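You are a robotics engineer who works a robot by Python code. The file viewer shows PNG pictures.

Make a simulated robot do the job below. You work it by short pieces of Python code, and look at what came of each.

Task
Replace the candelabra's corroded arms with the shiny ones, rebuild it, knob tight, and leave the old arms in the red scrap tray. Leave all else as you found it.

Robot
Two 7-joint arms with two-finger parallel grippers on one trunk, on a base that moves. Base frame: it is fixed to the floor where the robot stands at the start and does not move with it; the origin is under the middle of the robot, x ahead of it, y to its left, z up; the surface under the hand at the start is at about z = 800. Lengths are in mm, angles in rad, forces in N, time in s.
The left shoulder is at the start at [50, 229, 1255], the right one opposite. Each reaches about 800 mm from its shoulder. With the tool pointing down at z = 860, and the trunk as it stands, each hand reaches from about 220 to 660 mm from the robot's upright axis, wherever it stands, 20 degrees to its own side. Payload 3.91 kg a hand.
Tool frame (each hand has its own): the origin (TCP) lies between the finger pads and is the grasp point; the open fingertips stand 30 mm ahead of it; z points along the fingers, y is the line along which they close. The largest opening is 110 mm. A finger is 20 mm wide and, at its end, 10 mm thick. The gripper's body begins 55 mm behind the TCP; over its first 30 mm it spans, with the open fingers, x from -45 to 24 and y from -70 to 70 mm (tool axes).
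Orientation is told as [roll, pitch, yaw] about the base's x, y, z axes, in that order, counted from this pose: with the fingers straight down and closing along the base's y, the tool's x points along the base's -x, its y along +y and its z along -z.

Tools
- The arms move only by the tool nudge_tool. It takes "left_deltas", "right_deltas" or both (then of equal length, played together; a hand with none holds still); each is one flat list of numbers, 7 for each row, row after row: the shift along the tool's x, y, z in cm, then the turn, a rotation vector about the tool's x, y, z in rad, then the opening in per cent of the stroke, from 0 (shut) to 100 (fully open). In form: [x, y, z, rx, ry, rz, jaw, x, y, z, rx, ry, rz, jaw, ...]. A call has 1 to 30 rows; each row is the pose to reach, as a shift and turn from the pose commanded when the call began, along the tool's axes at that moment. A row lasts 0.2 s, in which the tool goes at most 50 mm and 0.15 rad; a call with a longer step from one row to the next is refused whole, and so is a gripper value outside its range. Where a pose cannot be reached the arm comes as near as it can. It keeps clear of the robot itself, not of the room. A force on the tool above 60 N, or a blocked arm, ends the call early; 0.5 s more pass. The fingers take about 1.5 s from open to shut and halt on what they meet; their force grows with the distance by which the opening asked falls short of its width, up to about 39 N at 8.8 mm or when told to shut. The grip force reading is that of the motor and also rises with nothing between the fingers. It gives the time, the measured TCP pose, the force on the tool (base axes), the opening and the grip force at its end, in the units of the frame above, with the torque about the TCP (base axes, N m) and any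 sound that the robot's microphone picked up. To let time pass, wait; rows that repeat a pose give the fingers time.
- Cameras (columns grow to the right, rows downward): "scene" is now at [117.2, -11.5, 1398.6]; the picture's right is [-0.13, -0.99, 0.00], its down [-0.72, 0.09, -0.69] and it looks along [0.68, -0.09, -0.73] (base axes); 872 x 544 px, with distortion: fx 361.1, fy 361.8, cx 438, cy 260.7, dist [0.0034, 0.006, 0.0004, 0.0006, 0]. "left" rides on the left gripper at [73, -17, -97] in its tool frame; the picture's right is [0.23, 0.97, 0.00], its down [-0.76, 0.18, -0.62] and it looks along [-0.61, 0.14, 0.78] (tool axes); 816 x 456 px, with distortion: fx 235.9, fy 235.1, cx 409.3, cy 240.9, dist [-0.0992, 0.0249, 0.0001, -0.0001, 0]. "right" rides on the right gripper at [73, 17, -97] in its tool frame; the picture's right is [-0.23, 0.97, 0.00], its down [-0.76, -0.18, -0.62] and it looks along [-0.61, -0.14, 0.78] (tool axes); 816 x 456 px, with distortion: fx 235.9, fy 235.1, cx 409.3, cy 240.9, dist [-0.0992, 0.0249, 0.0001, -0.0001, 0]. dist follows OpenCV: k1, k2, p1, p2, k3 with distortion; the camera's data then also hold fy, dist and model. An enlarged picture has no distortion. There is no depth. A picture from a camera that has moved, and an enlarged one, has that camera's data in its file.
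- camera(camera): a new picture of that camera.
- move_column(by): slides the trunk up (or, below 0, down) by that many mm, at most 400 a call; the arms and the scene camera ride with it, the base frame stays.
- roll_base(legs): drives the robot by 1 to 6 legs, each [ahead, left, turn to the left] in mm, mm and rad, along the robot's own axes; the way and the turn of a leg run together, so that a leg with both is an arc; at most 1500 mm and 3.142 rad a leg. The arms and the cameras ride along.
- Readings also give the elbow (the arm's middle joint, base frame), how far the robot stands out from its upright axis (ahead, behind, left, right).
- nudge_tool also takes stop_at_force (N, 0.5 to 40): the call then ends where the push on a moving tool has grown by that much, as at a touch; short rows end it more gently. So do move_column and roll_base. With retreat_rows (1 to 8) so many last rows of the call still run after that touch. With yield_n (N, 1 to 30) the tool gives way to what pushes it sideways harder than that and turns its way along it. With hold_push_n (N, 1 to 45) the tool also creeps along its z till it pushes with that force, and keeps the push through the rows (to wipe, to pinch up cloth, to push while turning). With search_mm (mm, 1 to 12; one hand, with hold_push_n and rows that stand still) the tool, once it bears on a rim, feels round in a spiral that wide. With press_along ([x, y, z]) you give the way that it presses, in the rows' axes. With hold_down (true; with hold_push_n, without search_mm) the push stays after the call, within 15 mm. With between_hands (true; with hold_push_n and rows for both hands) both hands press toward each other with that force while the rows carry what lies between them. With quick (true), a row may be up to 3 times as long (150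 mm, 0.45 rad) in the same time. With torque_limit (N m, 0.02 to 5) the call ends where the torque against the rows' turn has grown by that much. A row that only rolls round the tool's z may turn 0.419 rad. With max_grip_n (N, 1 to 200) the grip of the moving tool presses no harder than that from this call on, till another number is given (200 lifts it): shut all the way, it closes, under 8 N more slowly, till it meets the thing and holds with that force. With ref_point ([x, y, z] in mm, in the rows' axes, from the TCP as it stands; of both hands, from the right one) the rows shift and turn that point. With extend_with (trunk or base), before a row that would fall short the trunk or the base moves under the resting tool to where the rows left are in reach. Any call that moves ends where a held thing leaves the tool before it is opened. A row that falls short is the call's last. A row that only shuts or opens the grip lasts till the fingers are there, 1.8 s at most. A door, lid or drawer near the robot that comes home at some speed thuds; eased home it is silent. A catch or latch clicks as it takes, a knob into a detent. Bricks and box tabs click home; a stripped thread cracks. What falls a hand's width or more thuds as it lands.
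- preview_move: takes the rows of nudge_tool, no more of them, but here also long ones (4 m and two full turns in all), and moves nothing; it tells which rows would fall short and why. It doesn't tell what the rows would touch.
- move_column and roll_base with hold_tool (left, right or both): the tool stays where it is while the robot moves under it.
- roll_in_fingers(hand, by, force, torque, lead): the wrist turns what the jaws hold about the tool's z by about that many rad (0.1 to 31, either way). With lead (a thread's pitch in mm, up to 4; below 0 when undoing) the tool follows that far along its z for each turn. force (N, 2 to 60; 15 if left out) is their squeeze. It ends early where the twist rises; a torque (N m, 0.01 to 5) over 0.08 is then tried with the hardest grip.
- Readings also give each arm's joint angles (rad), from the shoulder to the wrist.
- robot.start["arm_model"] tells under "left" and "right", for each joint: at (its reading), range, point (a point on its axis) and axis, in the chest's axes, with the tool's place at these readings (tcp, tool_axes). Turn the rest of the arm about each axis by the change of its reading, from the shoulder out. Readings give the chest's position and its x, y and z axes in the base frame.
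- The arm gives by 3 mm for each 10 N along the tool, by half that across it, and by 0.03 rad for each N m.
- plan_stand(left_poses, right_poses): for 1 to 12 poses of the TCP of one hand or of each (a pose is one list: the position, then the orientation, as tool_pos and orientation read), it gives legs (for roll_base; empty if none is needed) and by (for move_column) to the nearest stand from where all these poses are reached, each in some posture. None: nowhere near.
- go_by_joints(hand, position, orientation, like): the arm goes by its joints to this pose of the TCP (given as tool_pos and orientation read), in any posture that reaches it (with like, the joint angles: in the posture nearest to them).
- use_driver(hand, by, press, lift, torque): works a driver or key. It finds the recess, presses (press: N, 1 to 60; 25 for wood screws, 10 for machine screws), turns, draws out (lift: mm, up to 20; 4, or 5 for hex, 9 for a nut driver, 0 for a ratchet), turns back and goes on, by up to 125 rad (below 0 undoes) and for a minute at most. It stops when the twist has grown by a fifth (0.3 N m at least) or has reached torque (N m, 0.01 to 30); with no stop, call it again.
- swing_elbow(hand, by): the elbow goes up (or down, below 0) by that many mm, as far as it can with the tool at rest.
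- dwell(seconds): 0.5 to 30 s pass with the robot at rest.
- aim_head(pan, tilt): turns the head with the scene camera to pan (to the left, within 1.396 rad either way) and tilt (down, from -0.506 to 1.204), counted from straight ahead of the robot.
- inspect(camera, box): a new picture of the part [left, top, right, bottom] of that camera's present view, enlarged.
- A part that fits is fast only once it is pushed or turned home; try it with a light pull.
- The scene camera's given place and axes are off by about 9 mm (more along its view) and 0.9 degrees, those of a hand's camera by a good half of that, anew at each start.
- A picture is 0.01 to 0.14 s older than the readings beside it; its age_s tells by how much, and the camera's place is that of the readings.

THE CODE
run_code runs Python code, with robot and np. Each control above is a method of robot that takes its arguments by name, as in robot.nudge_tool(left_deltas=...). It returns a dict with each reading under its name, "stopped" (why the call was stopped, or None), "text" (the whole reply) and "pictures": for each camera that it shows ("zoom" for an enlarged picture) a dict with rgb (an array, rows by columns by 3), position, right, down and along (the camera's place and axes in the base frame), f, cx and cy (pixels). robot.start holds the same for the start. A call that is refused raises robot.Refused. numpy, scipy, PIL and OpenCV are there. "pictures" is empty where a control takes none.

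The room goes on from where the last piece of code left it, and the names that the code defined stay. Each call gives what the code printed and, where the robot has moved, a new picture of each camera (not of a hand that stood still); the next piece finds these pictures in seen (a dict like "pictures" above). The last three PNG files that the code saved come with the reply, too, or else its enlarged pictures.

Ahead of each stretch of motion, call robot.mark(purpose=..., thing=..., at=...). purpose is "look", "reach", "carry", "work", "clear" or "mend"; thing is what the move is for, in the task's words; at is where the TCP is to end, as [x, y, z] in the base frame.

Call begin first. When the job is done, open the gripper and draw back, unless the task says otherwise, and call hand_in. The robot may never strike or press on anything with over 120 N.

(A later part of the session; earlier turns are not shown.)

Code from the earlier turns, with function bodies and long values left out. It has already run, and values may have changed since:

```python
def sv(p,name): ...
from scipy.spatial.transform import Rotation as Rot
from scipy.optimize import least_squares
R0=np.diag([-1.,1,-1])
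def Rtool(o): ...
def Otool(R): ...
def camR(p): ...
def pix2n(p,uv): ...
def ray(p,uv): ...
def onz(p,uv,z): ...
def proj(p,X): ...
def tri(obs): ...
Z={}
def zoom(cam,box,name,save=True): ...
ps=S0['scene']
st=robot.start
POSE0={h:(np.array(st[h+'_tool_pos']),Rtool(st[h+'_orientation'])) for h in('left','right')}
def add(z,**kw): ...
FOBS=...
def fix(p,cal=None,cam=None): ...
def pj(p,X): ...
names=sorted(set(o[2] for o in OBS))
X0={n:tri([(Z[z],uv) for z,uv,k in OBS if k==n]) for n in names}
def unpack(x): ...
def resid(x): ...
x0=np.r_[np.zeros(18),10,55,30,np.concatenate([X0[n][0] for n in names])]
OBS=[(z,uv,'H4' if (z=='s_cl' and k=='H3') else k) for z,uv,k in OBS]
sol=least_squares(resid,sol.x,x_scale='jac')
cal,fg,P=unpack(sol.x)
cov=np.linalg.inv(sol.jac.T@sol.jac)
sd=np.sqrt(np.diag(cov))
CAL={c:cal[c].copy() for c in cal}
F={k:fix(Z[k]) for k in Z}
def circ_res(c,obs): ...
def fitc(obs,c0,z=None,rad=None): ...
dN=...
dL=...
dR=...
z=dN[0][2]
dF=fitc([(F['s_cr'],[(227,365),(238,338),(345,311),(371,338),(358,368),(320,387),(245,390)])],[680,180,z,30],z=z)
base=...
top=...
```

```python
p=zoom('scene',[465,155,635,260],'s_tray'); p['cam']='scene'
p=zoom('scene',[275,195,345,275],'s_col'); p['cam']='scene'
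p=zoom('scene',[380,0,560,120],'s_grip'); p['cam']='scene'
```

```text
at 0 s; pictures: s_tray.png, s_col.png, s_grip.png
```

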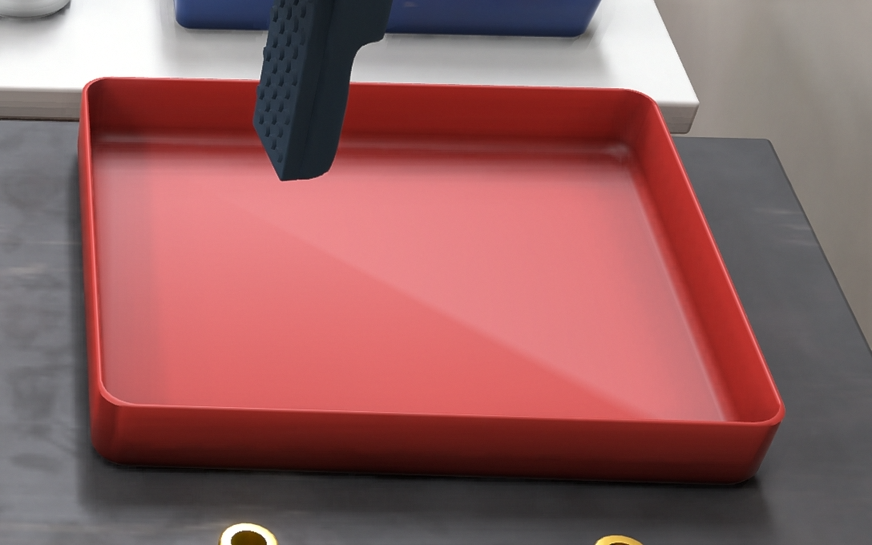

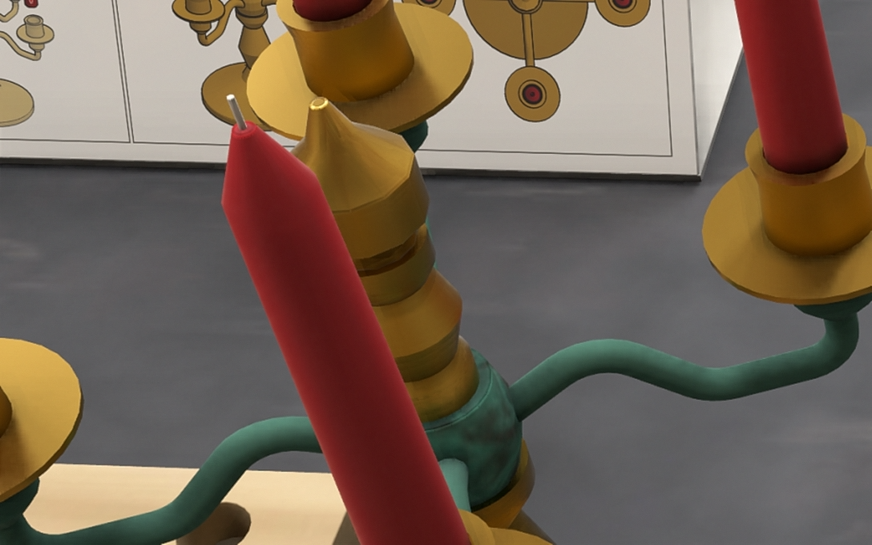

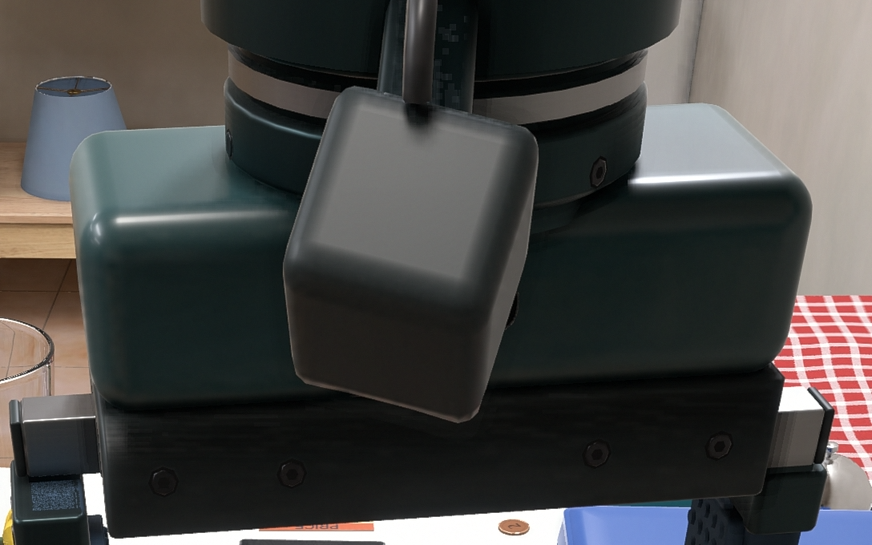

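```python
F={k:fix(Z[k]) for k in Z}
C=np.array([587.4,141.8])
def sil(p,uv,C=C):
    d=ray(p,uv)[0];o=p['position']; t=((C-o[:2])@d[:2])/(d[:2]@d[:2]); X=o+t*d
    return np.linalg.norm(X[:2]-C),X[2]
for nm,uv in dict(tip=(318,103),knobtop=(412,152),knobbot=(428,203),sp_top=(430,230),sp_collar_bot=(435,262),sp_bulge=(462,303),sp_low=(462,340),sp_bot=(478,382),hubmax=(520,425),collar=(534,470)).items():
    print(nm,np.round(sil(F['s_col'],uv),1))
def ringz(p,pts,C=C):
    s=least_squares(lambda c: circ_res(np.r_[C,c],[(p,pts)]),[1000,15]); return s.x,s.fun
print('knob top ring',ringz(F['s_col'],[(335,211),(380,200),(405,180),(413,155),(390,131)]))
print('knob bot ring',ringz(F['s_col'],[(360,258),(400,245),(422,222),(428,200)]))
print('spacer bot ring',ringz(F['s_col'],[(425,420),(455,412),(474,395),(478,375)]))
print('hub top ring',ringz(F['s_col'],[(428,432),(470,418),(491,392),(488,362)]))
pt=F['s_tray']
for zz in (830,835,840): print(zz,onz(pt,[(100,403),(790,424),(645,91),(82,77)],zz))
print(onz(pt,[(110,462),(745,483)],800))
print('table',onz(fix(ps,cam='scene'),[[71,342],[706,371],[615,181]],800))
print('sheet',onz(F['s_cr'],[[516,418],[10,405]],800))
pa=F['s_arms']
print('socket',fitc([(pa,[(628,414),(640,396),(665,392),(695,418),(685,440),(660,445),(635,432)])],[434,-362,849.4,11],z=849.4))
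print('socket in',fitc([(pa,[(641,415),(660,402),(685,420),(668,435)])],[434,-362,849.4,6],z=849.4))
print('hub top',fitc([(pa,[(364,270),(378,249),(402,244),(435,256),(447,282),(435,302),(410,308),(378,296)])],[520,-303,832.5,15],z=832.5))
print('sq',onz(pa,[(387,274),(403,261),(423,276),(408,289)],832.5))
print('hole',fitc([(F['s_cb'],[(84,355),(95,339),(112,334),(129,346),(118,364),(100,368)])],[597,260,820.7,6],z=820.7))
print('Hole',fitc([(F['s_rack'],[(304,153),(320,129),(355,118),(377,130),(360,156),(325,167)])],[706,463,820.7,10],z=820.7))
print('cand r',sil(F['s_cr'],(548,370),np.array([609.8,39.5])),sil(F['s_cr'],(607,370),np.array([609.8,39.5])))
```

```text
tip [   0.3 1039.8]
knobtop [  15.4 1019.7]
knobbot [  15.1 1004. ]
sp_top [ 13.5 996. ]
sp_collar_bot [ 12.1 986.1]
sp_bulge [ 14.9 971.2]
sp_low [ 12.  959.5]
sp_bot [ 12.3 944.4]
hubmax [ 18.6 925.8]
collar [ 18.3 908.5]
knob top ring (array([1020.29,   15.45]), array([-0.49,  0.26,  0.23,  0.09, -0.09]))
knob bot ring (array([1005.69,   15.21]), array([-0.09,  0.27, -0.29,  0.12]))
spacer bot ring (array([948.64,  13.2 ]), array([-0.63,  0.39,  0.41, -0.17]))
hub top ring (array([947.57,  16.55]), array([-0.65,  0.57,  0.21, -0.12]))
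830 [[ 717.52 -210.07  830.  ]
 [ 662.32 -509.48  830.  ]
 [ 920.42 -556.35  830.  ]
 [ 975.36 -258.71  830.  ]]
835 [[ 712.24 -208.4   835.  ]
 [ 657.53 -505.15  835.  ]
 [ 913.34 -551.61  835.  ]
 [ 967.79 -256.61  835.  ]]
840 [[ 706.96 -206.72  840.  ]
 [ 652.74 -500.82  840.  ]
 [ 906.26 -546.86  840.  ]
 [ 960.22 -254.5   840.  ]]
[[ 709.61 -215.78  800.  ]
 [ 657.11 -496.89  800.  ]]
table [[ 562.81  604.52  800.  ]
 [ 349.32 -522.88  800.  ]
 [ 910.72 -633.73  800.  ]]
sheet [[839.66 108.5  800.  ]
 [891.55 399.83 800.  ]]
socket (array([ 434.16, -362.04,  849.4 ,   11.57]), np.float64(0.6647500017672741))
socket in (array([ 434.11, -362.72,  849.4 ,    7.28]), np.float64(0.2783015318757554))
hub top (array([ 520.15, -302.93,  832.5 ,   15.98]), np.float64(0.38282511504441175))
sq [[ 521.78 -295.88  832.5 ]
 [ 527.14 -304.38  832.5 ]
 [ 518.9  -309.53  832.5 ]
 [ 513.58 -301.45  832.5 ]]
hole (array([597.27, 260.03, 820.7 ,   7.89]), np.float64(0.2447596684930897))
Hole (array([706.12, 463.5 , 820.7 ,  11.27]), np.float64(0.21625753265831796))
cand r (np.float64(11.261484943991066), np.float64(1013.5328399203469)) (np.float64(10.540403883436522), np.float64(1008.9654852392168))
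at 0 s; pictures: none, as the robot has not moved
```

```python
AM=robot.start['arm_model']
def fk(h,q,full=False):
    m=AM[h]; R=np.eye(3); t=np.zeros(3); pts=[]
    for i in range(7):
        a=np.array(m['axis'][i]);a=a/np.linalg.norm(a); p=np.array(m['point'][i])
        pts.append(R@p+t)
        Ri=Rot.from_rotvec(a*(q[i]-m['at'][i])).as_matrix()
        t=t+R@(p-Ri@p); R=R@Ri
    T=R@np.array(m['tcp'])+t; Rt=R@np.array(m['tool_axes']).T
    return (T,Rt,pts) if full else (T,Rt)
def Rz(a): return Rot.from_euler('z',a).as_matrix()
def Rside(head,pitch):
    h,p=np.radians(head),np.radians(pitch)
    z=np.array([np.cos(h)*np.cos(p),np.sin(h)*np.cos(p),-np.sin(p)])
    x=np.array([np.cos(h)*np.sin(p),np.sin(h)*np.sin(p),np.cos(p)])
    return np.array([x,np.cross(z,x),z]).T
def Rdown(yaw): return Rz(np.radians(yaw))@R0
def ik(h,X,R,stand,q0=None,w=0.02):
    x0,y0,ph,zc=stand; Rc=Rz(ph); Xc=Rc.T@(np.array(X)-[x0,y0,zc]); Rr=Rc.T@R
    lo,hi=np.array(AM[h]['range']).T; mid=(lo+hi)/2; hw=(hi-lo)/2
    q0=np.array(AM[h]['at']) if q0 is None else np.array(q0)
    def f(q):
        T,Rt=fk(h,q)
        return np.r_[(T-Xc)/10,Rot.from_matrix(Rt@Rr.T).as_rotvec()*20,w*((q-mid)/hw)**3*5]
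    s=least_squares(f,np.clip(q0,lo+1e-3,hi-1e-3),bounds=(lo,hi),max_nfev=80)
    return s.x,np.linalg.norm(s.fun[:6])*10,np.min(np.minimum(s.x-lo,hi-s.x))
print(Rside(0,90),Otool(Rside(0,35)),Otool(Rdown(0)))
for h in('left','right'): print(fk(h,st[h+'_joint angles']))
```

```text
[[ 1.  0.  0.]
 [ 0. -1.  0.]
 [ 0.  0. -1.]] [0.   0.96 3.14] [0. 0. 0.]
(array([306.45, 175.  , -29.94]), array([[-1., -0.,  0.],
       [-0.,  1., -0.],
       [-0., -0., -1.]]))
(array([409.  , -83.24, -40.28]), array([[-1.,  0.,  0.],
       [ 0.,  1.,  0.],
       [-0.,  0., -1.]]))
at 0 s; pictures: none, as the robot has not moved
```

```python
def Rs(head,pitch=35): return Rside(head,pitch)@np.diag([-1.,-1,1])   # camera underneath
def side(pt,head,pitch=35,a=20):
    R=Rs(head,pitch); return np.array(pt,float)-a*R[:,2],R
ang=np.radians(12.4)
SK={k:C+105*np.array([np.cos(ang+i*np.pi/2),np.sin(ang+i*np.pi/2)]) for i,k in enumerate('FLNR')}
print(SK)
LP={'L':side([*SK['L'],988],-20),'N':side([*SK['N'],988],-30),'R':side([*SK['R'],988],0),'Rup':side([590,140,1100],-10),'F':side([*SK['F'],988],-52),
'H3':side([692,391.5,840],-5),'h4':side([637.5,476,840],0),'h3':side([624,404,840],-10),'h2':side([610,332,840],-10),'hold':side([*SK['L'],957],-45)}
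RP={'knob':([*C,1035],Rdown(57)),'knobup':([*C,1090],Rdown(57)),'hub':([*C,955],Rdown(57)),'tray':([790,-372,840],Rdown(-10.6)),'shiny':([520.5,-303,840],Rdown(-10.7)),'park':([600,-100,835],Rdown(30))}
for stand in [(120,-30,0.3,1155),(150,-20,0.2,1155),(130,-30,0.35,1130),(180,0,0.15,1150)]:
    print(stand)
    for h,PP in(('left',LP),('right',RP)):
        for k,(X,R) in PP.items():
            q,e,m=ik(h,X,R,stand); _,_,pts=fk(h,q,True)
            print('  ',h,k,q,'err %.1f margin %.2f'%(e,m),'wrist',pts[5].round(),'elb',pts[3].round())
```

```text
25]), 'R': array([609.95,  39.25])}
(120, -30, 0.3, 1155)
   left L [ 1.42  1.07 -1.57  2.16 -2.29  0.68 -2.39] err 0.0 margin 0.35 wrist [369. 235. -47.] elb [214. 492. -25.]
   left N [ 1.23  0.9  -1.43  2.47 -2.51  0.97 -2.22] err 0.0 margin 0.05 wrist [276. 161. -47.] elb [247. 460. -66.]
   left R [ 1.79  0.13 -1.92  1.94 -2.49  1.26 -1.33] err 0.0 margin 0.37 wrist [324. -28. -47.] elb [354. 252.  60.]
   left Rup [ 1.84  0.64 -1.63  2.14 -2.22  1.1  -1.9 ] err 0.0 margin 0.38 wrist [346. 102.  65.] elb [301. 399.  68.]
   left F [ 1.87  0.52 -2.18  1.64 -1.57  0.11 -3.  ] err 48.4 margin 0.00 wrist [486. 154. -58.] elb [319. 369.  70.]
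   left H3 [ 1.26  0.78 -1.71  1.32 -2.35  0.27 -2.4 ] err 0.0 margin 0.51 wrist [ 512.  299. -195.] elb [272. 434. -74.]
   left h4 [ 1.27  0.98 -1.76  1.38 -2.29  0.19 -2.44] err 0.0 margin 0.56 wrist [ 480.  381. -195.] elb [228. 476. -59.]
   left h3 [ 1.27  1.   -1.78  1.54 -2.33  0.19 -2.49] err 0.0 margin 0.51 wrist [ 457.  344. -195.] elb [225. 479. -58.]
   left h2 [ 0.9   0.96 -1.32  1.75 -2.59  0.47 -2.42] err 0.0 margin 0.27 wrist [ 422.  280. -195.] elb [ 205.  472. -117.]
   left hold [ 2.11  0.82 -2.57  1.9  -2.85 -0.21 -1.8 ] err 0.0 margin 0.00 wrist [426. 283. -78.] elb [247. 448.  99.]
   right knob [ 1.81  0.09 -1.7   1.24 -1.31  1.55 -2.7 ] err 0.0 margin 0.30 wrist [497.  26.  70.] elb [ 352. -237.   71.]
   right knobup [ 1.91  0.07 -1.68  1.18 -1.22  1.62 -2.74] err 0.0 margin 0.26 wrist [497.  26. 125.] elb [ 343. -231.  102.]
   right hub [ 1.65  0.1  -1.72  1.27 -1.45  1.46 -2.68] err 0.0 margin 0.32 wrist [497.  26. -10.] elb [ 360. -239.   22.]
   right tray [ 1.3   0.88 -1.52  0.72 -1.56  1.34 -2.83] err 0.0 margin 0.18 wrist [ 539. -525. -125.] elb [ 255. -456.  -56.]
   right shiny [ 0.47  1.55 -0.92  2.18 -1.86  1.22 -1.98] err 0.0 margin 0.34 wrist [ 302. -379. -125.] elb [  72. -538.  -16.]
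   right park [ 1.37  0.83 -1.73  1.8  -1.78  1.31 -2.35] err 0.0 margin 0.65 wrist [ 438. -209. -130.] elb [ 269. -444.  -48.]
(150, -20, 0.2, 1155)
   left L [ 1.17  1.28 -1.32  2.36 -2.38  0.77 -2.34] err 0.0 margin 0.15 wrist [312. 266. -47.] elb [151. 520. -38.]
   left N [ 0.49  0.71 -0.64  2.51 -2.4   1.33 -2.7 ] err 33.4 margin 0.00 wrist [268. 185. -45.] elb [ 178.  422. -207.]
   left R [ 1.87  0.18 -1.98  2.1  -2.47  1.37 -1.16] err 0.0 margin 0.39 wrist [294.   1. -47.] elb [347. 267.  82.]
   left Rup [ 1.86  0.78 -1.61  2.33 -2.23  1.23 -1.79] err 0.0 margin 0.19 wrist [303. 132.  65.] elb [276. 432.  67.]
   left F [ 1.96  0.69 -2.27  1.81 -1.57  0.1  -3.  ] err 32.1 margin 0.00 wrist [455. 208. -54.] elb [285. 415.  83.]
   left H3 [ 0.95  1.02 -1.34  1.58 -2.53  0.4  -2.38] err 0.0 margin 0.33 wrist [ 448.  344. -195.] elb [ 198.  483. -100.]
   left h4 [ 0.84  1.22 -1.28  1.61 -2.45  0.29 -2.43] err 0.0 margin 0.41 wrist [ 408.  423. -195.] elb [146. 514. -78.]
   left h3 [ 0.84  1.23 -1.32  1.76 -2.47  0.28 -2.48] err 0.0 margin 0.40 wrist [ 389.  384. -195.] elb [144. 515. -77.]
   left h2 [ 0.44  1.09 -0.87  1.94 -2.67  0.55 -2.45] err 0.0 margin 0.19 wrist [ 361.  316. -195.] elb [ 128.  497. -136.]
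   left hold [ 2.16  1.13 -2.57  2.16 -1.78  0.1  -3.  ] err 15.0 margin 0.00 wrist [352. 307. -80.] elb [178. 504.  66.]
   right knob [ 1.82 -0.   -1.68  1.28 -1.3   1.54 -2.68] err 0.0 margin 0.33 wrist [461.  72.  70.] elb [ 351. -208.   74.]
   right knobup [ 1.93 -0.02 -1.66  1.21 -1.21  1.61 -2.71] err 0.0 margin 0.29 wrist [461.  72. 125.] elb [ 341. -203.  106.]
   right hub [ 1.66  0.   -1.72  1.3  -1.45  1.45 -2.65] err 0.0 margin 0.36 wrist [461.  72. -10.] elb [ 359. -209.   23.]
   right tray [ 1.32  0.83 -1.55  0.81 -1.58  1.33 -2.78] err 0.0 margin 0.22 wrist [ 557. -472. -125.] elb [ 266. -445.  -55.]
   right shiny [ 0.75  1.47 -1.19  2.21 -1.9   1.27 -1.99] err 0.0 margin 0.31 wrist [ 307. -351. -125.] elb [  89. -536.  -31.]
   right park [ 1.39  0.74 -1.77  1.84 -1.79  1.3  -2.32] err 0.0 margin 0.67 wrist [ 425. -168. -130.] elb [ 288. -422.  -47.]
(130, -30, 0.35, 1130)
   left L [ 1.54  1.02 -1.61  2.16 -2.2   0.7  -2.41] err 0.0 margin 0.35 wrist [371. 219. -22.] elb [228. 483.  -6.]
   left N [ 1.39  0.86 -1.48  2.47 -2.42  0.96 -2.19] err 0.0 margin 0.04 wrist [274. 150. -22.] elb [265. 451. -38.]
   left R [ 1.85  0.1  -1.88  1.94 -2.42  1.26 -1.36] err 0.0 margin 0.44 wrist [313. -41. -22.] elb [350. 241.  78.]
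   left Rup [ 1.91  0.6  -1.61  2.11 -2.13  1.09 -1.93] err 0.0 margin 0.40 wrist [341.  88.  90.] elb [303. 386.  88.]
   left F [ 1.86  0.5  -2.07  1.65 -1.57  0.2  -3.  ] err 51.3 margin 0.00 wrist [481. 131. -33.] elb [321. 364.  70.]
   left H3 [ 1.36  0.75 -1.79  1.37 -2.29  0.29 -2.4 ] err 0.0 margin 0.57 wrist [ 517.  276. -170.] elb [283. 427. -55.]
   left h4 [ 1.39  0.95 -1.86  1.42 -2.22  0.21 -2.46] err 0.0 margin 0.54 wrist [ 489.  360. -170.] elb [241. 471. -40.]
   left h3 [ 1.41  0.97 -1.88  1.58 -2.26  0.2  -2.5 ] err 0.0 margin 0.50 wrist [ 464.  324. -170.] elb [238. 473. -38.]
   left h2 [ 1.04  0.95 -1.43  1.79 -2.54  0.49 -2.4 ] err 0.0 margin 0.33 wrist [ 426.  262. -170.] elb [221. 469. -97.]
   left hold [ 2.18  0.76 -2.57  1.91 -2.86 -0.24 -1.74] err 0.7 margin 0.00 wrist [430. 265. -53.] elb [251. 435. 118.]
   right knob [ 1.87  0.16 -1.7   1.32 -1.26  1.57 -2.65] err 0.0 margin 0.35 wrist [489.   5.  95.] elb [ 346. -260.   90.]
   right knobup [ 1.98  0.14 -1.69  1.24 -1.17  1.64 -2.69] err 0.0 margin 0.31 wrist [489.   5. 150.] elb [ 335. -252.  120.]
   right hub [ 1.72  0.18 -1.73  1.37 -1.4   1.47 -2.61] err 0.0 margin 0.39 wrist [489.   5.  15.] elb [ 356. -264.   42.]
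   right tray [ 1.33  1.06 -1.52  0.94 -1.57  1.37 -2.74] err 0.0 margin 0.27 wrist [ 503. -548. -100.] elb [ 214. -490.  -40.]
   right shiny [ 0.23  1.76 -0.73  2.27 -1.76  1.07 -1.94] err 0.0 margin 0.24 wrist [ 273. -390. -100.] elb [  55. -536.   46.]
   right park [ 1.41  0.93 -1.71  1.92 -1.76  1.35 -2.29] err 0.0 margin 0.59 wrist [ 418. -227. -105.] elb [ 248. -465.  -36.]
(180, 0, 0.15, 1150)
   left L [ 0.76  1.34 -0.91  2.51 -2.42  0.87 -2.31] err 3.1 margin 0.00 wrist [270. 268. -41.] elb [118. 527. -53.]
   left N [ 0.47  0.56 -0.55  2.51 -2.35  1.55 -2.73] err 67.8 margin 0.00 wrist [269. 176. -30.] elb [ 187.  384. -232.]
   left R [ 1.96  0.12 -2.01  2.19 -2.39  1.44 -1.  ] err 0.0 margin 0.32 wrist [261.   0. -42.] elb [340. 248. 109.]
   left Rup [ 1.95  0.78 -1.63  2.45 -2.2   1.33 -1.65] err 0.0 margin 0.06 wrist [263. 132.  70.] elb [269. 432.  86.]
   left F [ 2.02  0.79 -2.29  1.94 -1.57  0.13 -3.  ] err 17.4 margin 0.00 wrist [426. 225. -45.] elb [262. 439.  87.]
   left H3 [ 0.61  1.11 -0.98  1.78 -2.63  0.52 -2.37] err 0.0 margin 0.23 wrist [ 398.  351. -190.] elb [ 146.  500. -119.]
   left h4 [ 0.21  1.29 -0.62  1.81 -2.55  0.38 -2.42] err 0.0 margin 0.31 wrist [ 353.  428. -190.] elb [ 86. 524. -91.]
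   left h3 [ 0.22  1.29 -0.68  1.94 -2.56  0.37 -2.48] err 0.0 margin 0.30 wrist [ 336.  388. -190.] elb [ 86. 524. -92.]
   left h2 [ 0.04  1.08 -0.48  2.11 -2.74  0.63 -2.48] err 0.0 margin 0.12 wrist [ 312.  319. -190.] elb [  73.  498. -153.]
   left hold [ 2.21  1.33 -2.57  2.31 -1.85  0.24 -3.  ] err 7.9 margin 0.00 wrist [310. 315. -74.] elb [128. 527.  37.]
   right knob [ 1.85  0.01 -1.67  1.41 -1.27  1.52 -2.61] err 0.0 margin 0.40 wrist [424.  79.  75.] elb [ 348. -211.   85.]
   right knobup [ 1.96 -0.   -1.64  1.35 -1.17  1.59 -2.65] err 0.0 margin 0.35 wrist [424.  79. 130.] elb [ 337. -208.  117.]
   right hub [ 1.69  0.01 -1.72  1.44 -1.44  1.44 -2.57] err 0.0 margin 0.41 wrist [424.  79.  -5.] elb [ 358. -212.   33.]
   right tray [ 1.33  0.89 -1.57  0.95 -1.59  1.34 -2.75] err 0.0 margin 0.26 wrist [ 548. -459. -120.] elb [ 255. -457.  -50.]
   right shiny [ 0.61  1.52 -1.06  2.26 -1.9   1.26 -2.02] err 0.0 margin 0.25 wrist [ 291. -350. -120.] elb [  77. -538.  -22.]
   right park [ 1.4   0.76 -1.78  1.94 -1.81  1.32 -2.29] err 0.0 margin 0.57 wrist [ 400. -162. -125.] elb [ 285. -427.  -45.]
at 0 s; pictures: none, as the robot has not moved
```

```python
LP={'L':side([*SK['L'],988],-20),'N':side([*SK['N'],988],-40),'R':side([*SK['R'],988],0),'Rup':side([590,140,1100],-10),'F':side([*SK['F'],988],-52),
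'H3':side([692,391.5,840],-5),'H2':side([679,319.4,840],-15),'h4':side([637.5,476,840],0),'h3':side([624,404,840],-10),'h2':side([610,332,840],-10),'hold':side([*SK['L'],957],-40)}
RP={'knob':([*C,1030],Rdown(-32.6)),'knobup':([*C,1090],Rdown(-32.6)),'hub':([*C,955],Rdown(-32.6)),'tray':([790,-372,850],Rdown(-100.6)),'tray2':([790,-372,850],Rdown(-10.6)),'shiny':([520.5,-303,840],Rdown(-10.7)),'shiny2':([520.5,-303,840],Rdown(-100.7)),'park':([600,-100,835],Rdown(-32.6))}
for stand in [(125,-30,0.3,1155),(140,-20,0.25,1165)]:
    print(stand)
    for h,PP in(('left',LP),('right',RP)):
        for k,(X,R) in PP.items():
            q,e,m=ik(h,X,R,stand,q0=[1.4,1.0,-1.5,2.0,0.8,-0.7,0.75] if h=='left' else None); _,_,pts=fk(h,q,True)
            print('  ',h,k,q,'err %.1f margin %.2f'%(e,m),'wrist',pts[5].round(),'elb',pts[3].round())
```

```text
(125, -30, 0.3, 1155)
   left L [ 0.97  1.03 -1.05  2.18  0.88 -0.86  0.54] err 0.0 margin 0.33 wrist [364. 236. -47.] elb [201. 485. -90.]
   left N [ 0.93  0.92 -1.09  2.42  0.9  -0.92  0.46] err 0.0 margin 0.10 wrist [295. 181. -47.] elb [ 219.  464. -113.]
   left R [ 1.45  0.2  -1.62  1.96  0.48 -1.46  1.52] err 0.0 margin 0.54 wrist [319. -26. -47.] elb [355. 272. -37.]
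   left Rup [ 1.66  0.65 -1.43  2.16  0.88 -1.23  1.15] err 0.0 margin 0.36 wrist [341. 104.  65.] elb [308. 400.  26.]
   left F [ 1.17  0.52 -1.08  1.41  1.64 -0.92 -0.56] err 0.0 margin 0.93 wrist [536. 180. -47.] elb [ 309.  369. -100.]
   left H3 [ 0.87  0.75 -1.08  1.35  0.89 -0.49  0.25] err 0.0 margin 1.15 wrist [ 507.  300. -195.] elb [ 239.  428. -146.]
   left H2 [ 0.85  0.74 -1.11  1.47  0.94 -0.51  0.15] err 0.0 margin 1.04 wrist [ 487.  262. -195.] elb [ 237.  424. -153.]
   left h4 [ 0.81  0.96 -1.07  1.4   1.03 -0.41  0.19] err 0.0 margin 1.11 wrist [ 475.  383. -195.] elb [ 196.  473. -125.]
   left h3 [ 0.78  0.98 -1.09  1.56  1.06 -0.41  0.12] err 0.0 margin 0.95 wrist [ 452.  346. -195.] elb [ 189.  476. -127.]
   left h2 [ 0.71  0.93 -1.08  1.76  0.62 -0.53  0.54] err 0.0 margin 0.75 wrist [ 417.  281. -195.] elb [ 187.  468. -144.]
   left hold [ 0.91  1.03 -1.02  1.98  1.46 -0.72 -0.25] err 0.0 margin 0.54 wrist [408. 277. -78.] elb [193. 486. -99.]
   right knob [ 1.85  0.09 -1.77  1.27 -1.25  1.49 -1.13] err 0.0 margin 0.49 wrist [493.  28.  65.] elb [ 350. -236.   82.]
   right knobup [ 1.98  0.07 -1.78  1.2  -1.13  1.56 -1.19] err 0.0 margin 0.44 wrist [493.  28. 125.] elb [ 337. -230.  119.]
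   right hub [ 1.68  0.1  -1.76  1.29 -1.42  1.43 -1.1 ] err 0.0 margin 0.50 wrist [493.  28. -10.] elb [ 359. -239.   29.]
   right tray [ 1.32  0.92 -1.53  0.79 -1.56  1.35 -1.22] err 0.0 margin 0.66 wrist [ 534. -523. -115.] elb [ 247. -464.  -49.]
   right tray2 [ 1.32  0.92 -1.53  0.79 -1.57  1.35 -2.79] err 0.0 margin 0.21 wrist [ 534. -523. -115.] elb [ 247. -464.  -50.]
   right shiny [ 0.39  1.56 -0.86  2.19 -1.86  1.21 -1.97] err 0.0 margin 0.32 wrist [ 297. -378. -125.] elb [  69. -539.  -13.]
   right shiny2 [ 0.38  1.56 -0.84  2.19 -1.86  1.21 -0.4 ] err 0.0 margin 0.32 wrist [ 297. -378. -125.] elb [  69. -539.  -13.]
   right park [ 1.33  0.84 -1.68  1.82 -1.8   1.33 -1.25] err 0.0 margin 0.67 wrist [ 433. -207. -130.] elb [ 266. -445.  -55.]
(140, -20, 0.25, 1165)
   left L [ 0.88  1.12 -1.02  2.28  0.79 -0.86  0.63] err 0.0 margin 0.23 wrist [335. 248. -57.] elb [174. 500. -88.]
   left N [ 0.85  0.97 -1.07  2.51  0.78 -0.94  0.55] err 0.0 margin 0.01 wrist [268. 189. -57.] elb [ 198.  475. -118.]
   left R [ 1.46  0.23 -1.66  2.03  0.46 -1.53  1.61] err 0.0 margin 0.48 wrist [303. -16. -57.] elb [354. 279. -37.]
   left Rup [ 1.67  0.7  -1.47  2.26  0.85 -1.27  1.25] err 0.0 margin 0.26 wrist [319. 115.  55.] elb [298. 413.  28.]
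   left F [ 1.09  0.62 -1.03  1.55  1.56 -0.9  -0.48] err 0.0 margin 0.96 wrist [509. 200. -57.] elb [ 287.  395. -113.]
   left H3 [ 0.83  0.87 -1.13  1.47  0.75 -0.46  0.46] err 0.0 margin 1.04 wrist [ 474.  319. -205.] elb [ 214.  454. -139.]
   left H2 [ 0.81  0.84 -1.14  1.58  0.8  -0.47  0.35] err 0.0 margin 0.93 wrist [ 456.  280. -205.] elb [ 214.  449. -146.]
   left h4 [ 0.74  1.08 -1.09  1.51  0.86 -0.35  0.42] err 0.0 margin 1.00 wrist [ 438.  400. -205.] elb [ 167.  493. -114.]
   left h3 [ 0.69  1.08 -1.08  1.66  0.89 -0.36  0.32] err 0.0 margin 0.85 wrist [ 417.  362. -205.] elb [ 161.  494. -119.]
   left h2 [ 0.62  1.02 -1.05  1.85  0.47 -0.52  0.7 ] err 0.0 margin 0.66 wrist [ 386.  296. -205.] elb [ 161.  484. -139.]
   left hold [ 0.69  1.09 -0.83  2.08  1.37 -0.72 -0.19] err 0.0 margin 0.43 wrist [377. 291. -88.] elb [ 159.  497. -112.]
   right knob [ 1.84  0.06 -1.76  1.31 -1.27  1.47 -1.11] err 0.0 margin 0.46 wrist [474.  46.  55.] elb [ 351. -227.   78.]
   right knobup [ 1.97  0.04 -1.77  1.25 -1.14  1.54 -1.16] err 0.0 margin 0.44 wrist [474.  46. 115.] elb [ 338. -222.  116.]
   right hub [ 1.66  0.06 -1.76  1.33 -1.44  1.42 -1.08] err 0.0 margin 0.46 wrist [474.  46. -20.] elb [ 360. -229.   24.]
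   right tray [ 1.31  0.89 -1.53  0.8  -1.57  1.33 -1.22] err 0.0 margin 0.67 wrist [ 543. -502. -125.] elb [ 254. -457.  -54.]
   right tray2 [ 1.31  0.89 -1.54  0.8  -1.57  1.33 -2.79] err 0.0 margin 0.21 wrist [ 543. -502. -125.] elb [ 254. -457.  -54.]
   right shiny [ 0.56  1.52 -1.04  2.19 -1.9   1.21 -1.99] err 0.0 margin 0.32 wrist [ 299. -368. -135.] elb [  77. -538.  -24.]
   right shiny2 [ 0.52  1.52 -1.01  2.19 -1.9   1.21 -0.42] err 0.0 margin 0.32 wrist [ 299. -368. -135.] elb [  76. -538.  -24.]
   right park [ 1.31  0.8  -1.69  1.83 -1.83  1.32 -1.24] err 0.0 margin 0.68 wrist [ 426. -191. -140.] elb [ 272. -437.  -62.]
at 0 s; pictures: none, as the robot has not moved
```

```python
from scipy.spatial.transform import Slerp
LAST=dict(robot.start)
JAW={'left':100.,'right':100.}
def upd(r):
    for k,v in r.items():
        if k not in('pictures',): LAST[k]=v
    return r
def pose(h): return np.array(LAST[h+'_tool_pos'],float),Rtool(LAST[h+'_orientation'])
def brief(r,hs=('left','right')):
    print('t',r.get('time_s'),'stopped:',r.get('stopped'))
    for h in hs:
        if h+'_tool_pos' in r:
            X,R=np.array(r[h+'_tool_pos']),Rtool(r[h+'_orientation']); z=R[:,2]
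            o='head %.1f pitch %.1f roll %.1f'%(np.degrees(np.arctan2(z[1],z[0])),np.degrees(np.arcsin(-z[2])),np.degrees(np.arcsin(R[2,1]))) if z[2]>-0.95 else 'ori %s'%np.degrees(r[h+'_orientation']).round(2)
            print(' ',h,X,o,'F',r[h+'_ft_force'],'T',r[h+'_torque'],'open',r[h+'_opening'],'grip',r[h+'_grip_force'],'q',r[h+'_joint angles'])
    for l in r['text'].split('\n'):
        if not any(l.startswith(s) for s in('left_','right_','time_s','trunk','robot x','stands','chest','head pan')): print('  |',l)
def plan(h,wps,v=36,w=0.11,blend=30,start=None,ease=2.0):
    X0,R_0=start or pose(h)
    Ps=[X0]+[np.array(a[0],float) for a in wps]; Rs_=[R_0]+[a[1] for a in wps]
    Js=[JAW[h]]
    for a in wps: Js.append(a[2] if len(a)>2 and a[2] is not None else Js[-1])
    n=len(Ps)-1
    sl=Slerp(np.arange(n+1),Rot.from_matrix(np.array(Rs_)))
    u=np.linspace(0,n,200*n+1); Pl=np.array([np.interp(u,np.arange(n+1),np.array(Ps)[:,i]) for i in range(3)]).T
    for i in range(1,n):
        l0=np.linalg.norm(Ps[i]-Ps[i-1]);l1=np.linalg.norm(Ps[i+1]-Ps[i])
        bl=blend[i-1] if hasattr(blend,'__len__') else blend
        if min(l0,l1)<1e-6 or bl<=0: continue
        f0=min(bl/l0,.5);f1=min(bl/l1,.5)
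        A=Ps[i]+(Ps[i-1]-Ps[i])*f0;B=Ps[i]+(Ps[i+1]-Ps[i])*f1
        m=(u>=i-f0)&(u<=i+f1); s=np.where(u[m]<i,.5*(u[m]-(i-f0))/f0,.5+.5*(u[m]-i)/f1)[:,None]
        Pl[m]=(1-s)**2*A+2*s*(1-s)*Ps[i]+s**2*B
    Rl=sl(u); vv=np.array(v if hasattr(v,'__len__') else [v]*n,float)[np.minimum(u[:-1].astype(int),n-1)]
    dt=np.maximum(np.linalg.norm(np.diff(Pl,axis=0),axis=1)/vv,(Rl[:-1].inv()*Rl[1:]).magnitude()/w)+1e-9
    T=np.r_[0,np.cumsum(dt)]; tot=T[-1]
    e=min(ease,tot); N=max(1,int(np.ceil(tot+e))); tt=np.arange(1,N+1)/N*(tot+e)
    s=np.where(tt<e,tt**2/(2*e),np.where(tt>tot,tot-(tot+e-tt)**2/(2*e),tt-e/2)) if e>1e-6 else np.full(N,tot)
    uu=np.clip(np.interp(s,T,u),0,n); uu[-1]=n
    return [(np.array([np.interp(a,u,Pl[:,i]) for i in range(3)]),sl(a).as_matrix(),float(np.interp(a,np.arange(n+1),Js))) for a in uu]
def rows(h,seq,start=None):
    X0,R_0=start or pose(h); out=[]
    for X,R,j in seq: out+=list(R_0.T@(X-X0)/10)+list(Rot.from_matrix(R_0.T@R).as_rotvec())+[j]
    return [float(a) for a in out]
def run(h,seq,quiet=False,**kw):
    assert len(seq)<=30,len(seq)
    r=upd(robot.nudge_tool(**{h+'_deltas':rows(h,seq)},**kw)); JAW[h]=seq[-1][2]
    if not quiet: brief(r,(h,))
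    return r
def go(h,wps,v=36,w=0.11,blend=30,ease=2.0,**kw): return run(h,plan(h,wps,v,w,blend,ease=ease),**kw)
def prev(h,seq): 
    r=robot.preview_move(**{h+'_deltas':rows(h,seq)}); print(len(seq),'rows:',r['text']); return r
def mark(p,t,X): robot.mark(purpose=p,thing=t,at=[float(a) for a in X])
stand=(125,-30,0.3,1155)
Xg,Rg=side([*SK['L'],988],-20)
Xp=Xg-110*np.array([np.cos(np.radians(-20)),np.sin(np.radians(-20)),0])+[0,0,10]
Xp0=Rz(-0.3)@(Xp-[125,-30,1155])+[-1,1,1255]; Rp0=Rz(-0.3)@Rg
qL,e,m=ik('left',Xp0,Rp0,(-1,1,0,1255),q0=[1.2,1.0,-1.2,2.3,0.8,-0.8,0.55]); print(Xp,Xp0,qL,e,m)
q0=np.array(st['left_joint angles'])
for s in np.linspace(0,1,9):
    T,R,pts=fk('left',q0+s*(qL-q0),True); print(round(s,2),T+[0,0,1255],R[:,2],pts[5]+[0,0,1255])
seq=plan('right',[([390,-290,1215],Rdown(-20))]); prev('right',seq)
```

```text
[ 446.09  287.58 1009.47] [ 399.6   209.5  1109.47] [ 0.53  1.46 -0.66  2.46  1.   -0.67  0.51] 0.008894054573832497 0.05046638800696934
0.0 [ 306.45  175.   1225.06] [ 0. -0. -1.] [ 306.05  175.29 1415.06]
0.12 [ 262.77  119.99 1220.85] [-0.28 -0.4  -0.87] [ 315.95  195.6  1386.84]
0.25 [ 239.11   79.76 1253.94] [-0.43 -0.72 -0.55] [ 321.52  215.8  1357.87]
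0.38 [ 250.95   61.69 1299.97] [-0.38 -0.91 -0.15] [ 322.58  235.25 1329.1 ]
0.5 [ 296.24   66.99 1330.49] [-0.12 -0.98  0.15] [ 319.28  253.36 1301.56]
0.62 [ 357.34   91.5  1324.63] [ 0.24 -0.94  0.25] [ 312.15  269.58 1276.19]
0.75 [ 408.83  128.01 1276.69] [ 0.56 -0.82  0.12] [ 302.01  283.44 1253.69]
0.88 [ 427.47  168.93 1197.41] [ 0.72 -0.66 -0.2 ] [ 289.82  294.55 1234.42]
1.0 [ 400.61  208.51 1109.47] [ 0.65 -0.5  -0.57] [ 276.59  302.65 1218.36]
8 rows: every row is in reach
at 0 s; pictures: scene
```

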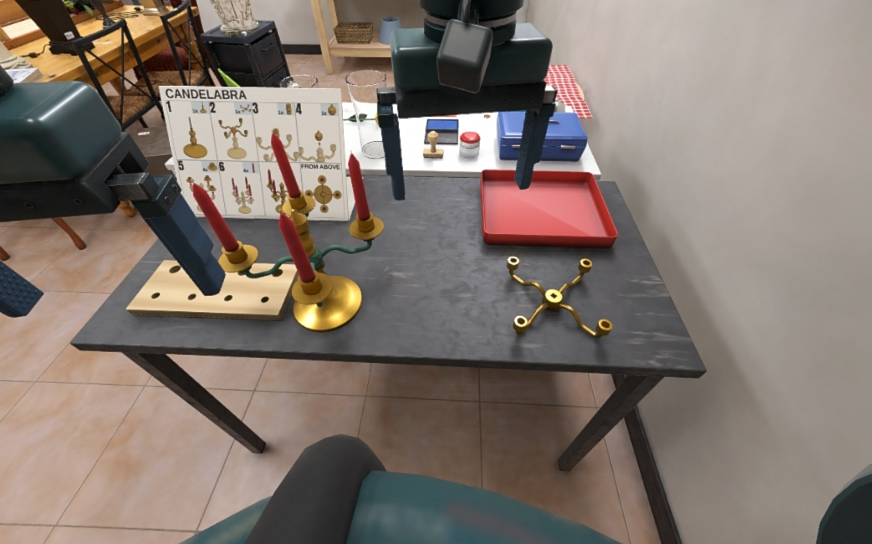

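```python
Xp=Xg-100*np.array([np.cos(np.radians(-20)),np.sin(np.radians(-20)),0])+[0,0,10]
Xp0=Rz(-0.3)@(Xp-[125,-30,1155])+[-1,1,1255]
mark('clear','room for the left hand at the candelabra',[390,-280,1215])
r=go('right',[([390,-280,1215],Rdown(-20),55)])
mark('reach','left cup with its candle',Xp0)
try:
    r=upd(robot.go_by_joints(hand='left',position=Xp0.tolist(),orientation=Otool(Rp0).tolist(),like=[0.8,1.25,-0.9,2.42,0.9,-0.72,0.55])); brief(r)
except robot.Refused as e: print('refused',e)
print(LAST['chest position'],LAST['left_elbow'],LAST['stands out'])
```

```text
t 2.5 stopped: None
  right [ 389.4 -279.1 1213.4] ori [ -0.17   0.   -19.88] F [-0.6, 0.1, -0.9] T [-0.02, -0.02, 0.02] open 60.3 grip 0.0 q [2.328, 1.052, -1.99, 1.953, -1.147, 1.677, -1.951]
  | right joints allow a turn about the tool's z of: [5.061, -1.047]
t 6.2 stopped: None
  left [ 407.6  203.8 1109. ] head -37.4 pitch 35.2 roll -0.1 F [0.6, 0.4, -0.1] T [-0.03, 0.02, -0.02] open 110.2 grip 0.0 q [0.791, 1.44, -0.925, 2.442, 0.988, -0.67, 0.529]
  right [ 389.4 -279.1 1213.5] ori [ -0.06   0.   -19.88] F [0.1, -0.5, -0.4] T [-0.03, -0.01, 0.03] open 60.3 grip 0.0 q [2.327, 1.056, -1.99, 1.955, -1.15, 1.674, -1.951]
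[0.5, 0.5, 1257.2] [99.7, 532.6, 1224.8] [471.0, 295.0, 599.0, 559.0]
at 6 s; pictures: scene, right, left
```

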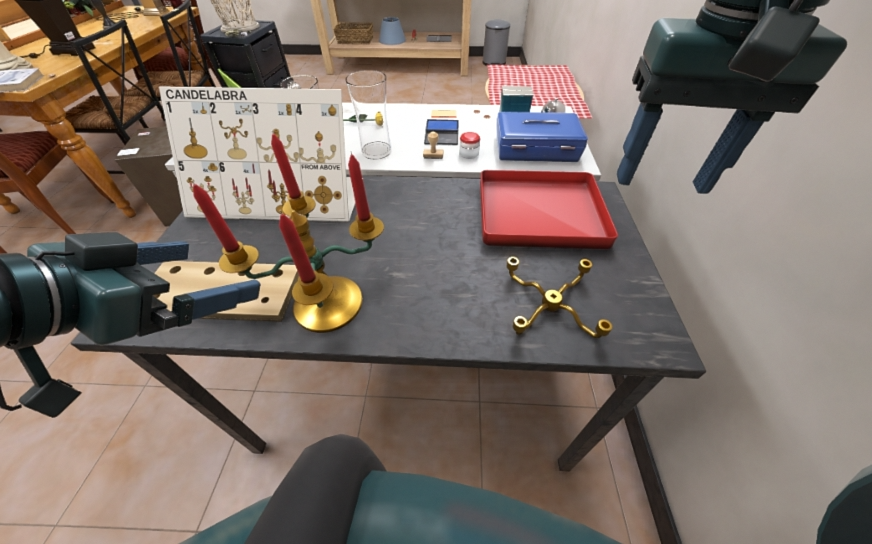

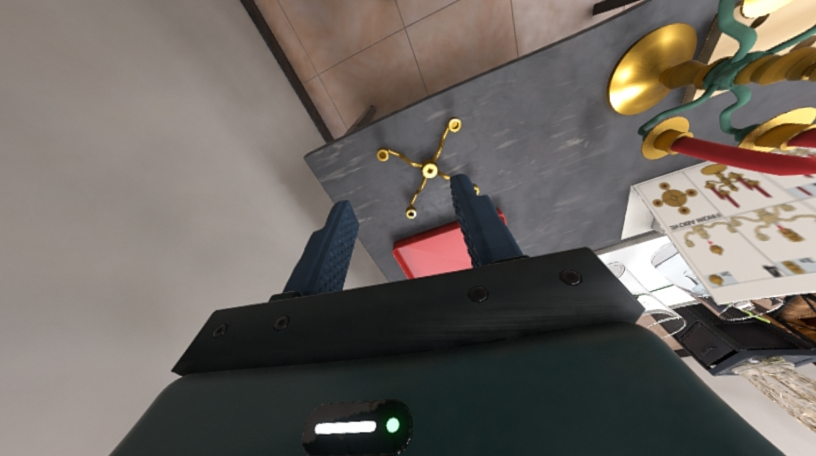

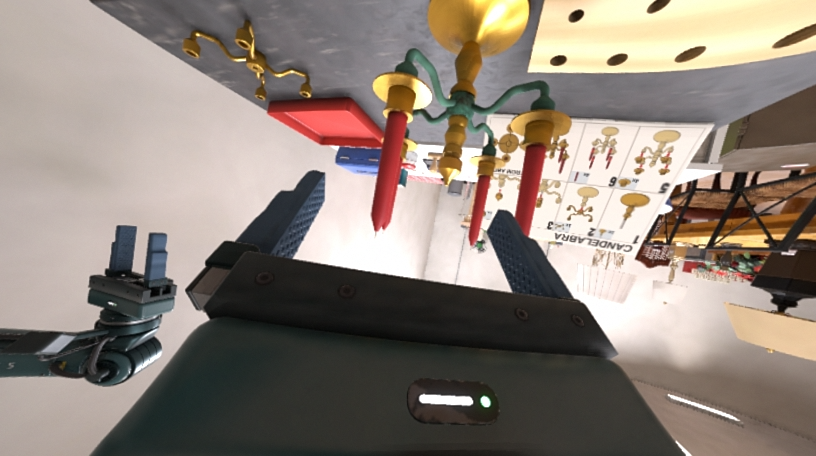

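```python
def zoom(cam,box,name,save=True):
    r=robot.inspect(camera=cam,box=[int(b) for b in box]); p=r['pictures']['zoom']; p['cam']=cam; Z[name]=p
    p['poses']={h:pose(h) for h in('left','right')}; p['open']={h:LAST[h+'_opening'] for h in('left','right')}
    if save: sv(p,name+'.png')
    return p
zoom('left',[360,130,560,260],'l1_tips')
zoom('left',[360,0,720,150],'l1_top')
zoom('scene',[0,220,280,430],'s1_lg')
```

```text
at 6 s; pictures: l1_tips.png, l1_top.png, s1_lg.png
```

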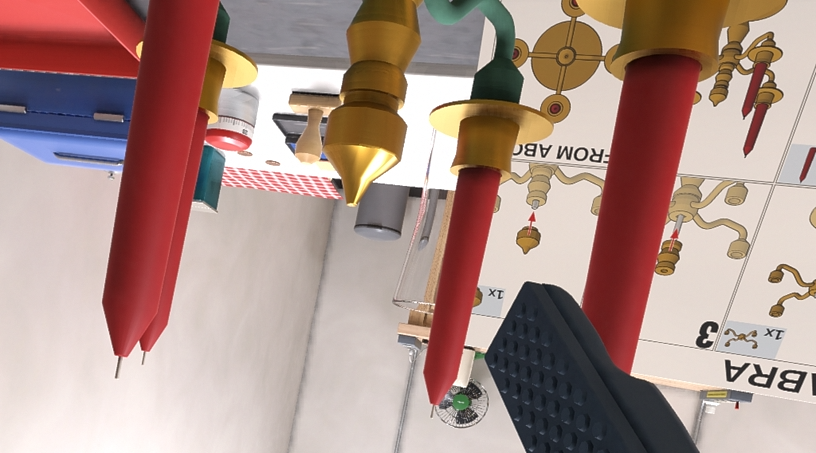

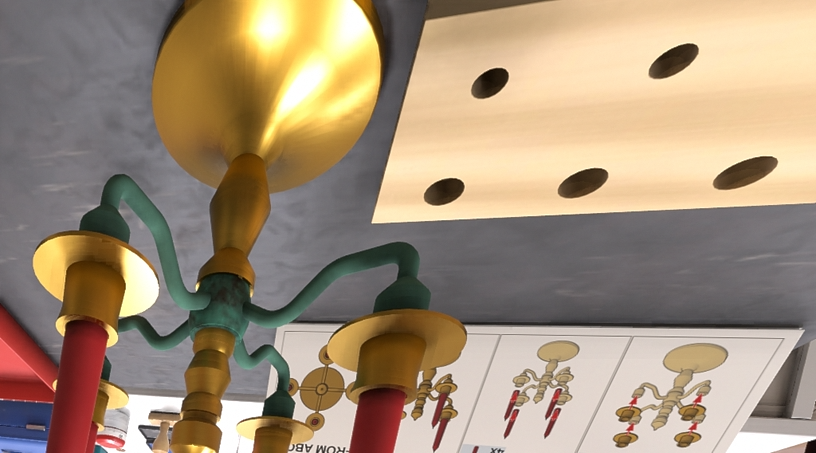

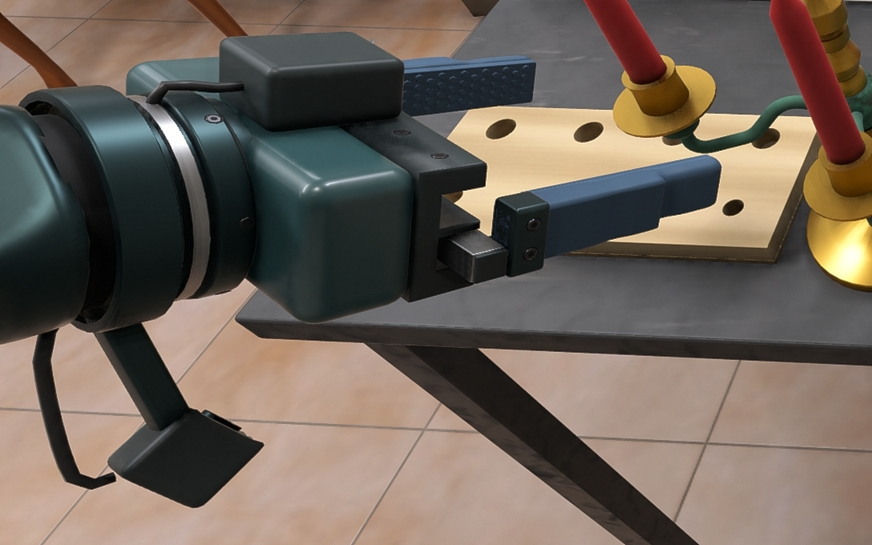

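```python
for k in Z:
    if 'poses' not in Z[k]: Z[k]['poses']=POSE0; Z[k]['open']={'left':110.,'right':110.}
add('l1_tips',wN=(117,377),wR=(143,364),wF=(432,416),ktip=(353,205))
add('l1_top',h1=(490,83),h2=(673.5,61),H1=(444,191.5),H2=(583,183),H3=(745,173),cBR=(372,223))
add('s_cr',wF=(181,19),wR=(527,110),ktip=(274,372))
add('s_cl',ktip=(623,175))
add('r_rack',H2=(150,343))
add('s1_lg',H3=(589,131.5),H4=(501,129),h1=(733.5,207.5))
FOBS+=[('s1_lg','left',(535,102),1,1),('s1_lg','left',(535,59),-1,1)]
def BA(verbose=True,zpri=None):
    global CAL,PT,FG
    cnt={}
    for z,uv,k in OBS: cnt.setdefault(k,set()).add((Z[z]['cam'],tuple(np.round(Z[z]['position']))))
    nm=sorted(k for k in cnt if len(cnt[k])>1); O=[o for o in OBS if o[2] in nm]
    views=sorted(set((Z[o[0]]['cam'],tuple(np.round(Z[o[0]]['position']))) for o in O+FOBS)); 
    vid={z:views.index((Z[z]['cam'],tuple(np.round(Z[z]['position'])))) for z in set(o[0] for o in O+FOBS)}
    X0={n:tri([(fix(Z[z]),uv) for z,uv,k in O if k==n])[0] for n in nm}
    nv=len(views); o0=21+6*nv
    def un(x): return {c:x[6*i:6*i+6] for i,c in enumerate(('scene','left','right'))},x[18:21],x[21:o0].reshape(-1,6),{n:x[o0+3*i:o0+3+3*i] for i,n in enumerate(nm)}
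    def f(x):
        cal,fg,vn,P=un(x); Fv={z:fix(Z[z],{Z[z]['cam']:cal[Z[z]['cam']]+vn[vid[z]]}) for z in vid}; Ff={o[0]:fix(Z[o[0]],cal) for o in FOBS}; r=[]
        for z,uv,k in O: r+=list((pj(Fv[z],P[k])-uv)/0.8)
        for z,h,uv,sx,sy in FOBS:
            X,R=Z[z]['poses'][h]; X=X+R@np.array([sx*fg[0],sy*(fg[1]-55+Z[z]['open'][h]/2),fg[2]])
            r+=list((pj(Ff[z],X)-uv)/3.0)
        for c,s in(('scene',1),('left',.6),('right',.6)):
            r+=list(cal[c][:3]/(0.009*s))+list(cal[c][3:]/(np.array([4,4,7])*s))
        r+=list((vn/np.array([.0012]*3+[.4]*3)).ravel())
        r+=list((fg-[10,55,30])/[1,1,1])
        for grp in(['h1','h2','h3','h4','H1','H2','H3','H4','cFL','cBL','cFR'],['aFL','aFR','aNL','aNR'],['wN','wR','wF']):
            zz=np.array([P[g][2] for g in grp if g in P]); r+=list((zz-zz.mean())/0.3)
        return np.array(r)
    x0=np.r_[CAL['scene'],CAL['left'],CAL['right'],10,55,30,np.zeros(6*nv),np.concatenate([X0[n] for n in nm])]
    s=least_squares(f,x0,x_scale='jac',max_nfev=15)
    cal,FG,vn,PT=un(s.x); CAL={c:cal[c].copy() for c in cal}
    sd=np.sqrt(np.diag(np.linalg.inv(s.jac.T@s.jac)))
    print('cost',s.cost,'fg',FG)
    for i,c in enumerate(cal): print(c,np.degrees(cal[c][:3]),cal[c][3:],'+-',np.degrees(sd[6*i:6*i+3]),sd[6*i+3:6*i+6])
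    if verbose:
        for i,n in enumerate(nm): print(n,PT[n],sd[o0+3*i:o0+3+3*i])
    rr=s.fun[:2*(len(O)+len(FOBS))].reshape(-1,2)
    for o,a in zip(O+FOBS,rr):
        if np.abs(a).max()>2: print('big',o,a)
BA()
p=fix(Z['s1_lg']); X,R=pose('left')
for nm,uv,yy in(('cam low',(196,507),-30),('cam front',(264,445),-30),('cam back',(108,460),-30),('cable',(85,486),0),('box top front',(402,70),-22),('box top back',(268,75),-22),('wrist',(100,333),-30)):
    d=R.T@ray(p,uv)[0];o=R.T@(p['position']-X); t=(yy-o[1])/d[1]; print(nm,o+t*d)
```

```text
cost 34.215373462377414 fg [ 9.58 56.23 30.25]
scene [-0.15  0.14  0.49] [ 8.87 -1.22  5.22] +- [0.12 0.1  0.1 ] [0.78 0.99 1.27]
left [-0.28  0.16  0.15] [-3.29  2.01 -5.19] +- [0.11 0.11 0.09] [0.46 0.63 0.95]
right [0.   0.22 0.71] [2.61 3.89 0.14] +- [0.14 0.11 0.11] [0.44 0.64 0.95]
H2 [681.16 321.62 821.25] [1.9  1.27 1.6 ]
H3 [695.18 394.42 821.3 ] [2.05 1.53 1.63]
H4 [709.09 467.29 821.3 ] [2.09 1.74 1.63]
aFL [ 609.43 -245.31  847.2 ] [1.85 1.42 2.01]
aFR [ 581.66 -392.27  847.12] [1.8  2.06 2.03]
aNL [ 462.38 -216.72  847.26] [1.2  1.2  1.98]
aNR [ 434.5  -363.68  847.04] [1.23 1.86 2.02]
bFL [612.28 523.48 801.14] [2.   2.13 2.02]
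bFR [558.84 231.92 798.31] [1.79 1.09 2.26]
cBL [741.13 500.6  821.27] [2.25 1.88 1.64]
cFL [613.12 524.31 821.33] [1.82 1.88 1.64]
cFR [556.58 230.04 821.36] [1.43 0.92 1.62]
h1 [598.54 262.32 821.31] [1.55 0.99 1.59]
h2 [612.32 334.87 821.28] [1.63 1.24 1.6 ]
h3 [626.38 407.54 821.3 ] [1.77 1.5  1.63]
h4 [640.22 480.21 821.29] [1.86 1.75 1.64]
hub [ 521.53 -303.94  830.2 ] [1.58 1.71 2.26]
ktip [ 587.95  142.99 1041.2 ] [0.89 0.62 0.75]
wF [ 691.78  165.37 1122.52] [1.18 0.76 0.78]
wN [ 484.62  121.03 1122.39] [0.59 0.51 0.7 ]
wR [ 610.     40.18 1122.62] [0.93 0.59 0.79]
cam low [  94.28  -30.   -115.73]
cam front [ 79.85 -30.   -99.65]
cam back [  66.08  -30.   -134.56]
cable [  95.93    0.   -129.68]
box top front [-43.31 -22.   -64.3 ]
box top back [-45.06 -22.   -98.42]
wrist [  23.62  -30.   -135.76]
at 6 s; pictures: none, as the robot has not moved
```

```python
mark('reach','left cup with its candle',[454,285,1009])
r=upd(robot.roll_base(legs=[[120,-49,0.298]])); brief(r); print(r['robot x, y, heading'])
X,R=pose('left')
if r['stopped'] is None and np.linalg.norm(X[:2]-[454,285])<30:
    r=upd(robot.move_column(by=-100)); brief(r); print(r['robot x, y, heading'],r['chest position'],r['stands out'])
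```

```text
t 7.9 stopped: None
  left [ 457.   283.1 1108.1] head -20.3 pitch 35.2 roll 0.0 F [0.5, -0.1, -0.6] T [-0.02, 0.0, -0.03] open 110.2 grip 0.1 q [0.792, 1.44, -0.925, 2.44, 0.988, -0.67, 0.527]
  right [ 581.  -183.6 1214.9] ori [ 0.    0.   -2.86] F [0.1, 0.0, 0.6] T [-0.01, 0.01, -0.01] open 60.3 grip 0.1 q [2.327, 1.054, -1.99, 1.957, -1.15, 1.674, -1.951]
[129.7, -30.9, 0.292]
t 9.7 stopped: None
  left [ 457.5  283.1 1009.8] head -20.2 pitch 35.2 roll 0.1 F [-0.7, 0.1, 0.9] T [-0.01, -0.02, -0.04] open 110.2 grip 0.0 q [0.773, 1.436, -0.915, 2.44, 0.977, -0.667, 0.529]
  right [ 580.6 -184.1 1116.8] ori [ 0.    0.   -2.86] F [-0.2, 0.1, 0.2] T [0.01, 0.0, 0.01] open 60.3 grip 0.0 q [2.32, 1.058, -1.99, 1.96, -1.155, 1.67, -1.95]
[130.2, -31.0, 0.292] [126.5, -30.3, 1158.5] [471.0, 295.0, 599.0, 559.0]
at 10 s; pictures: scene, right, left
```

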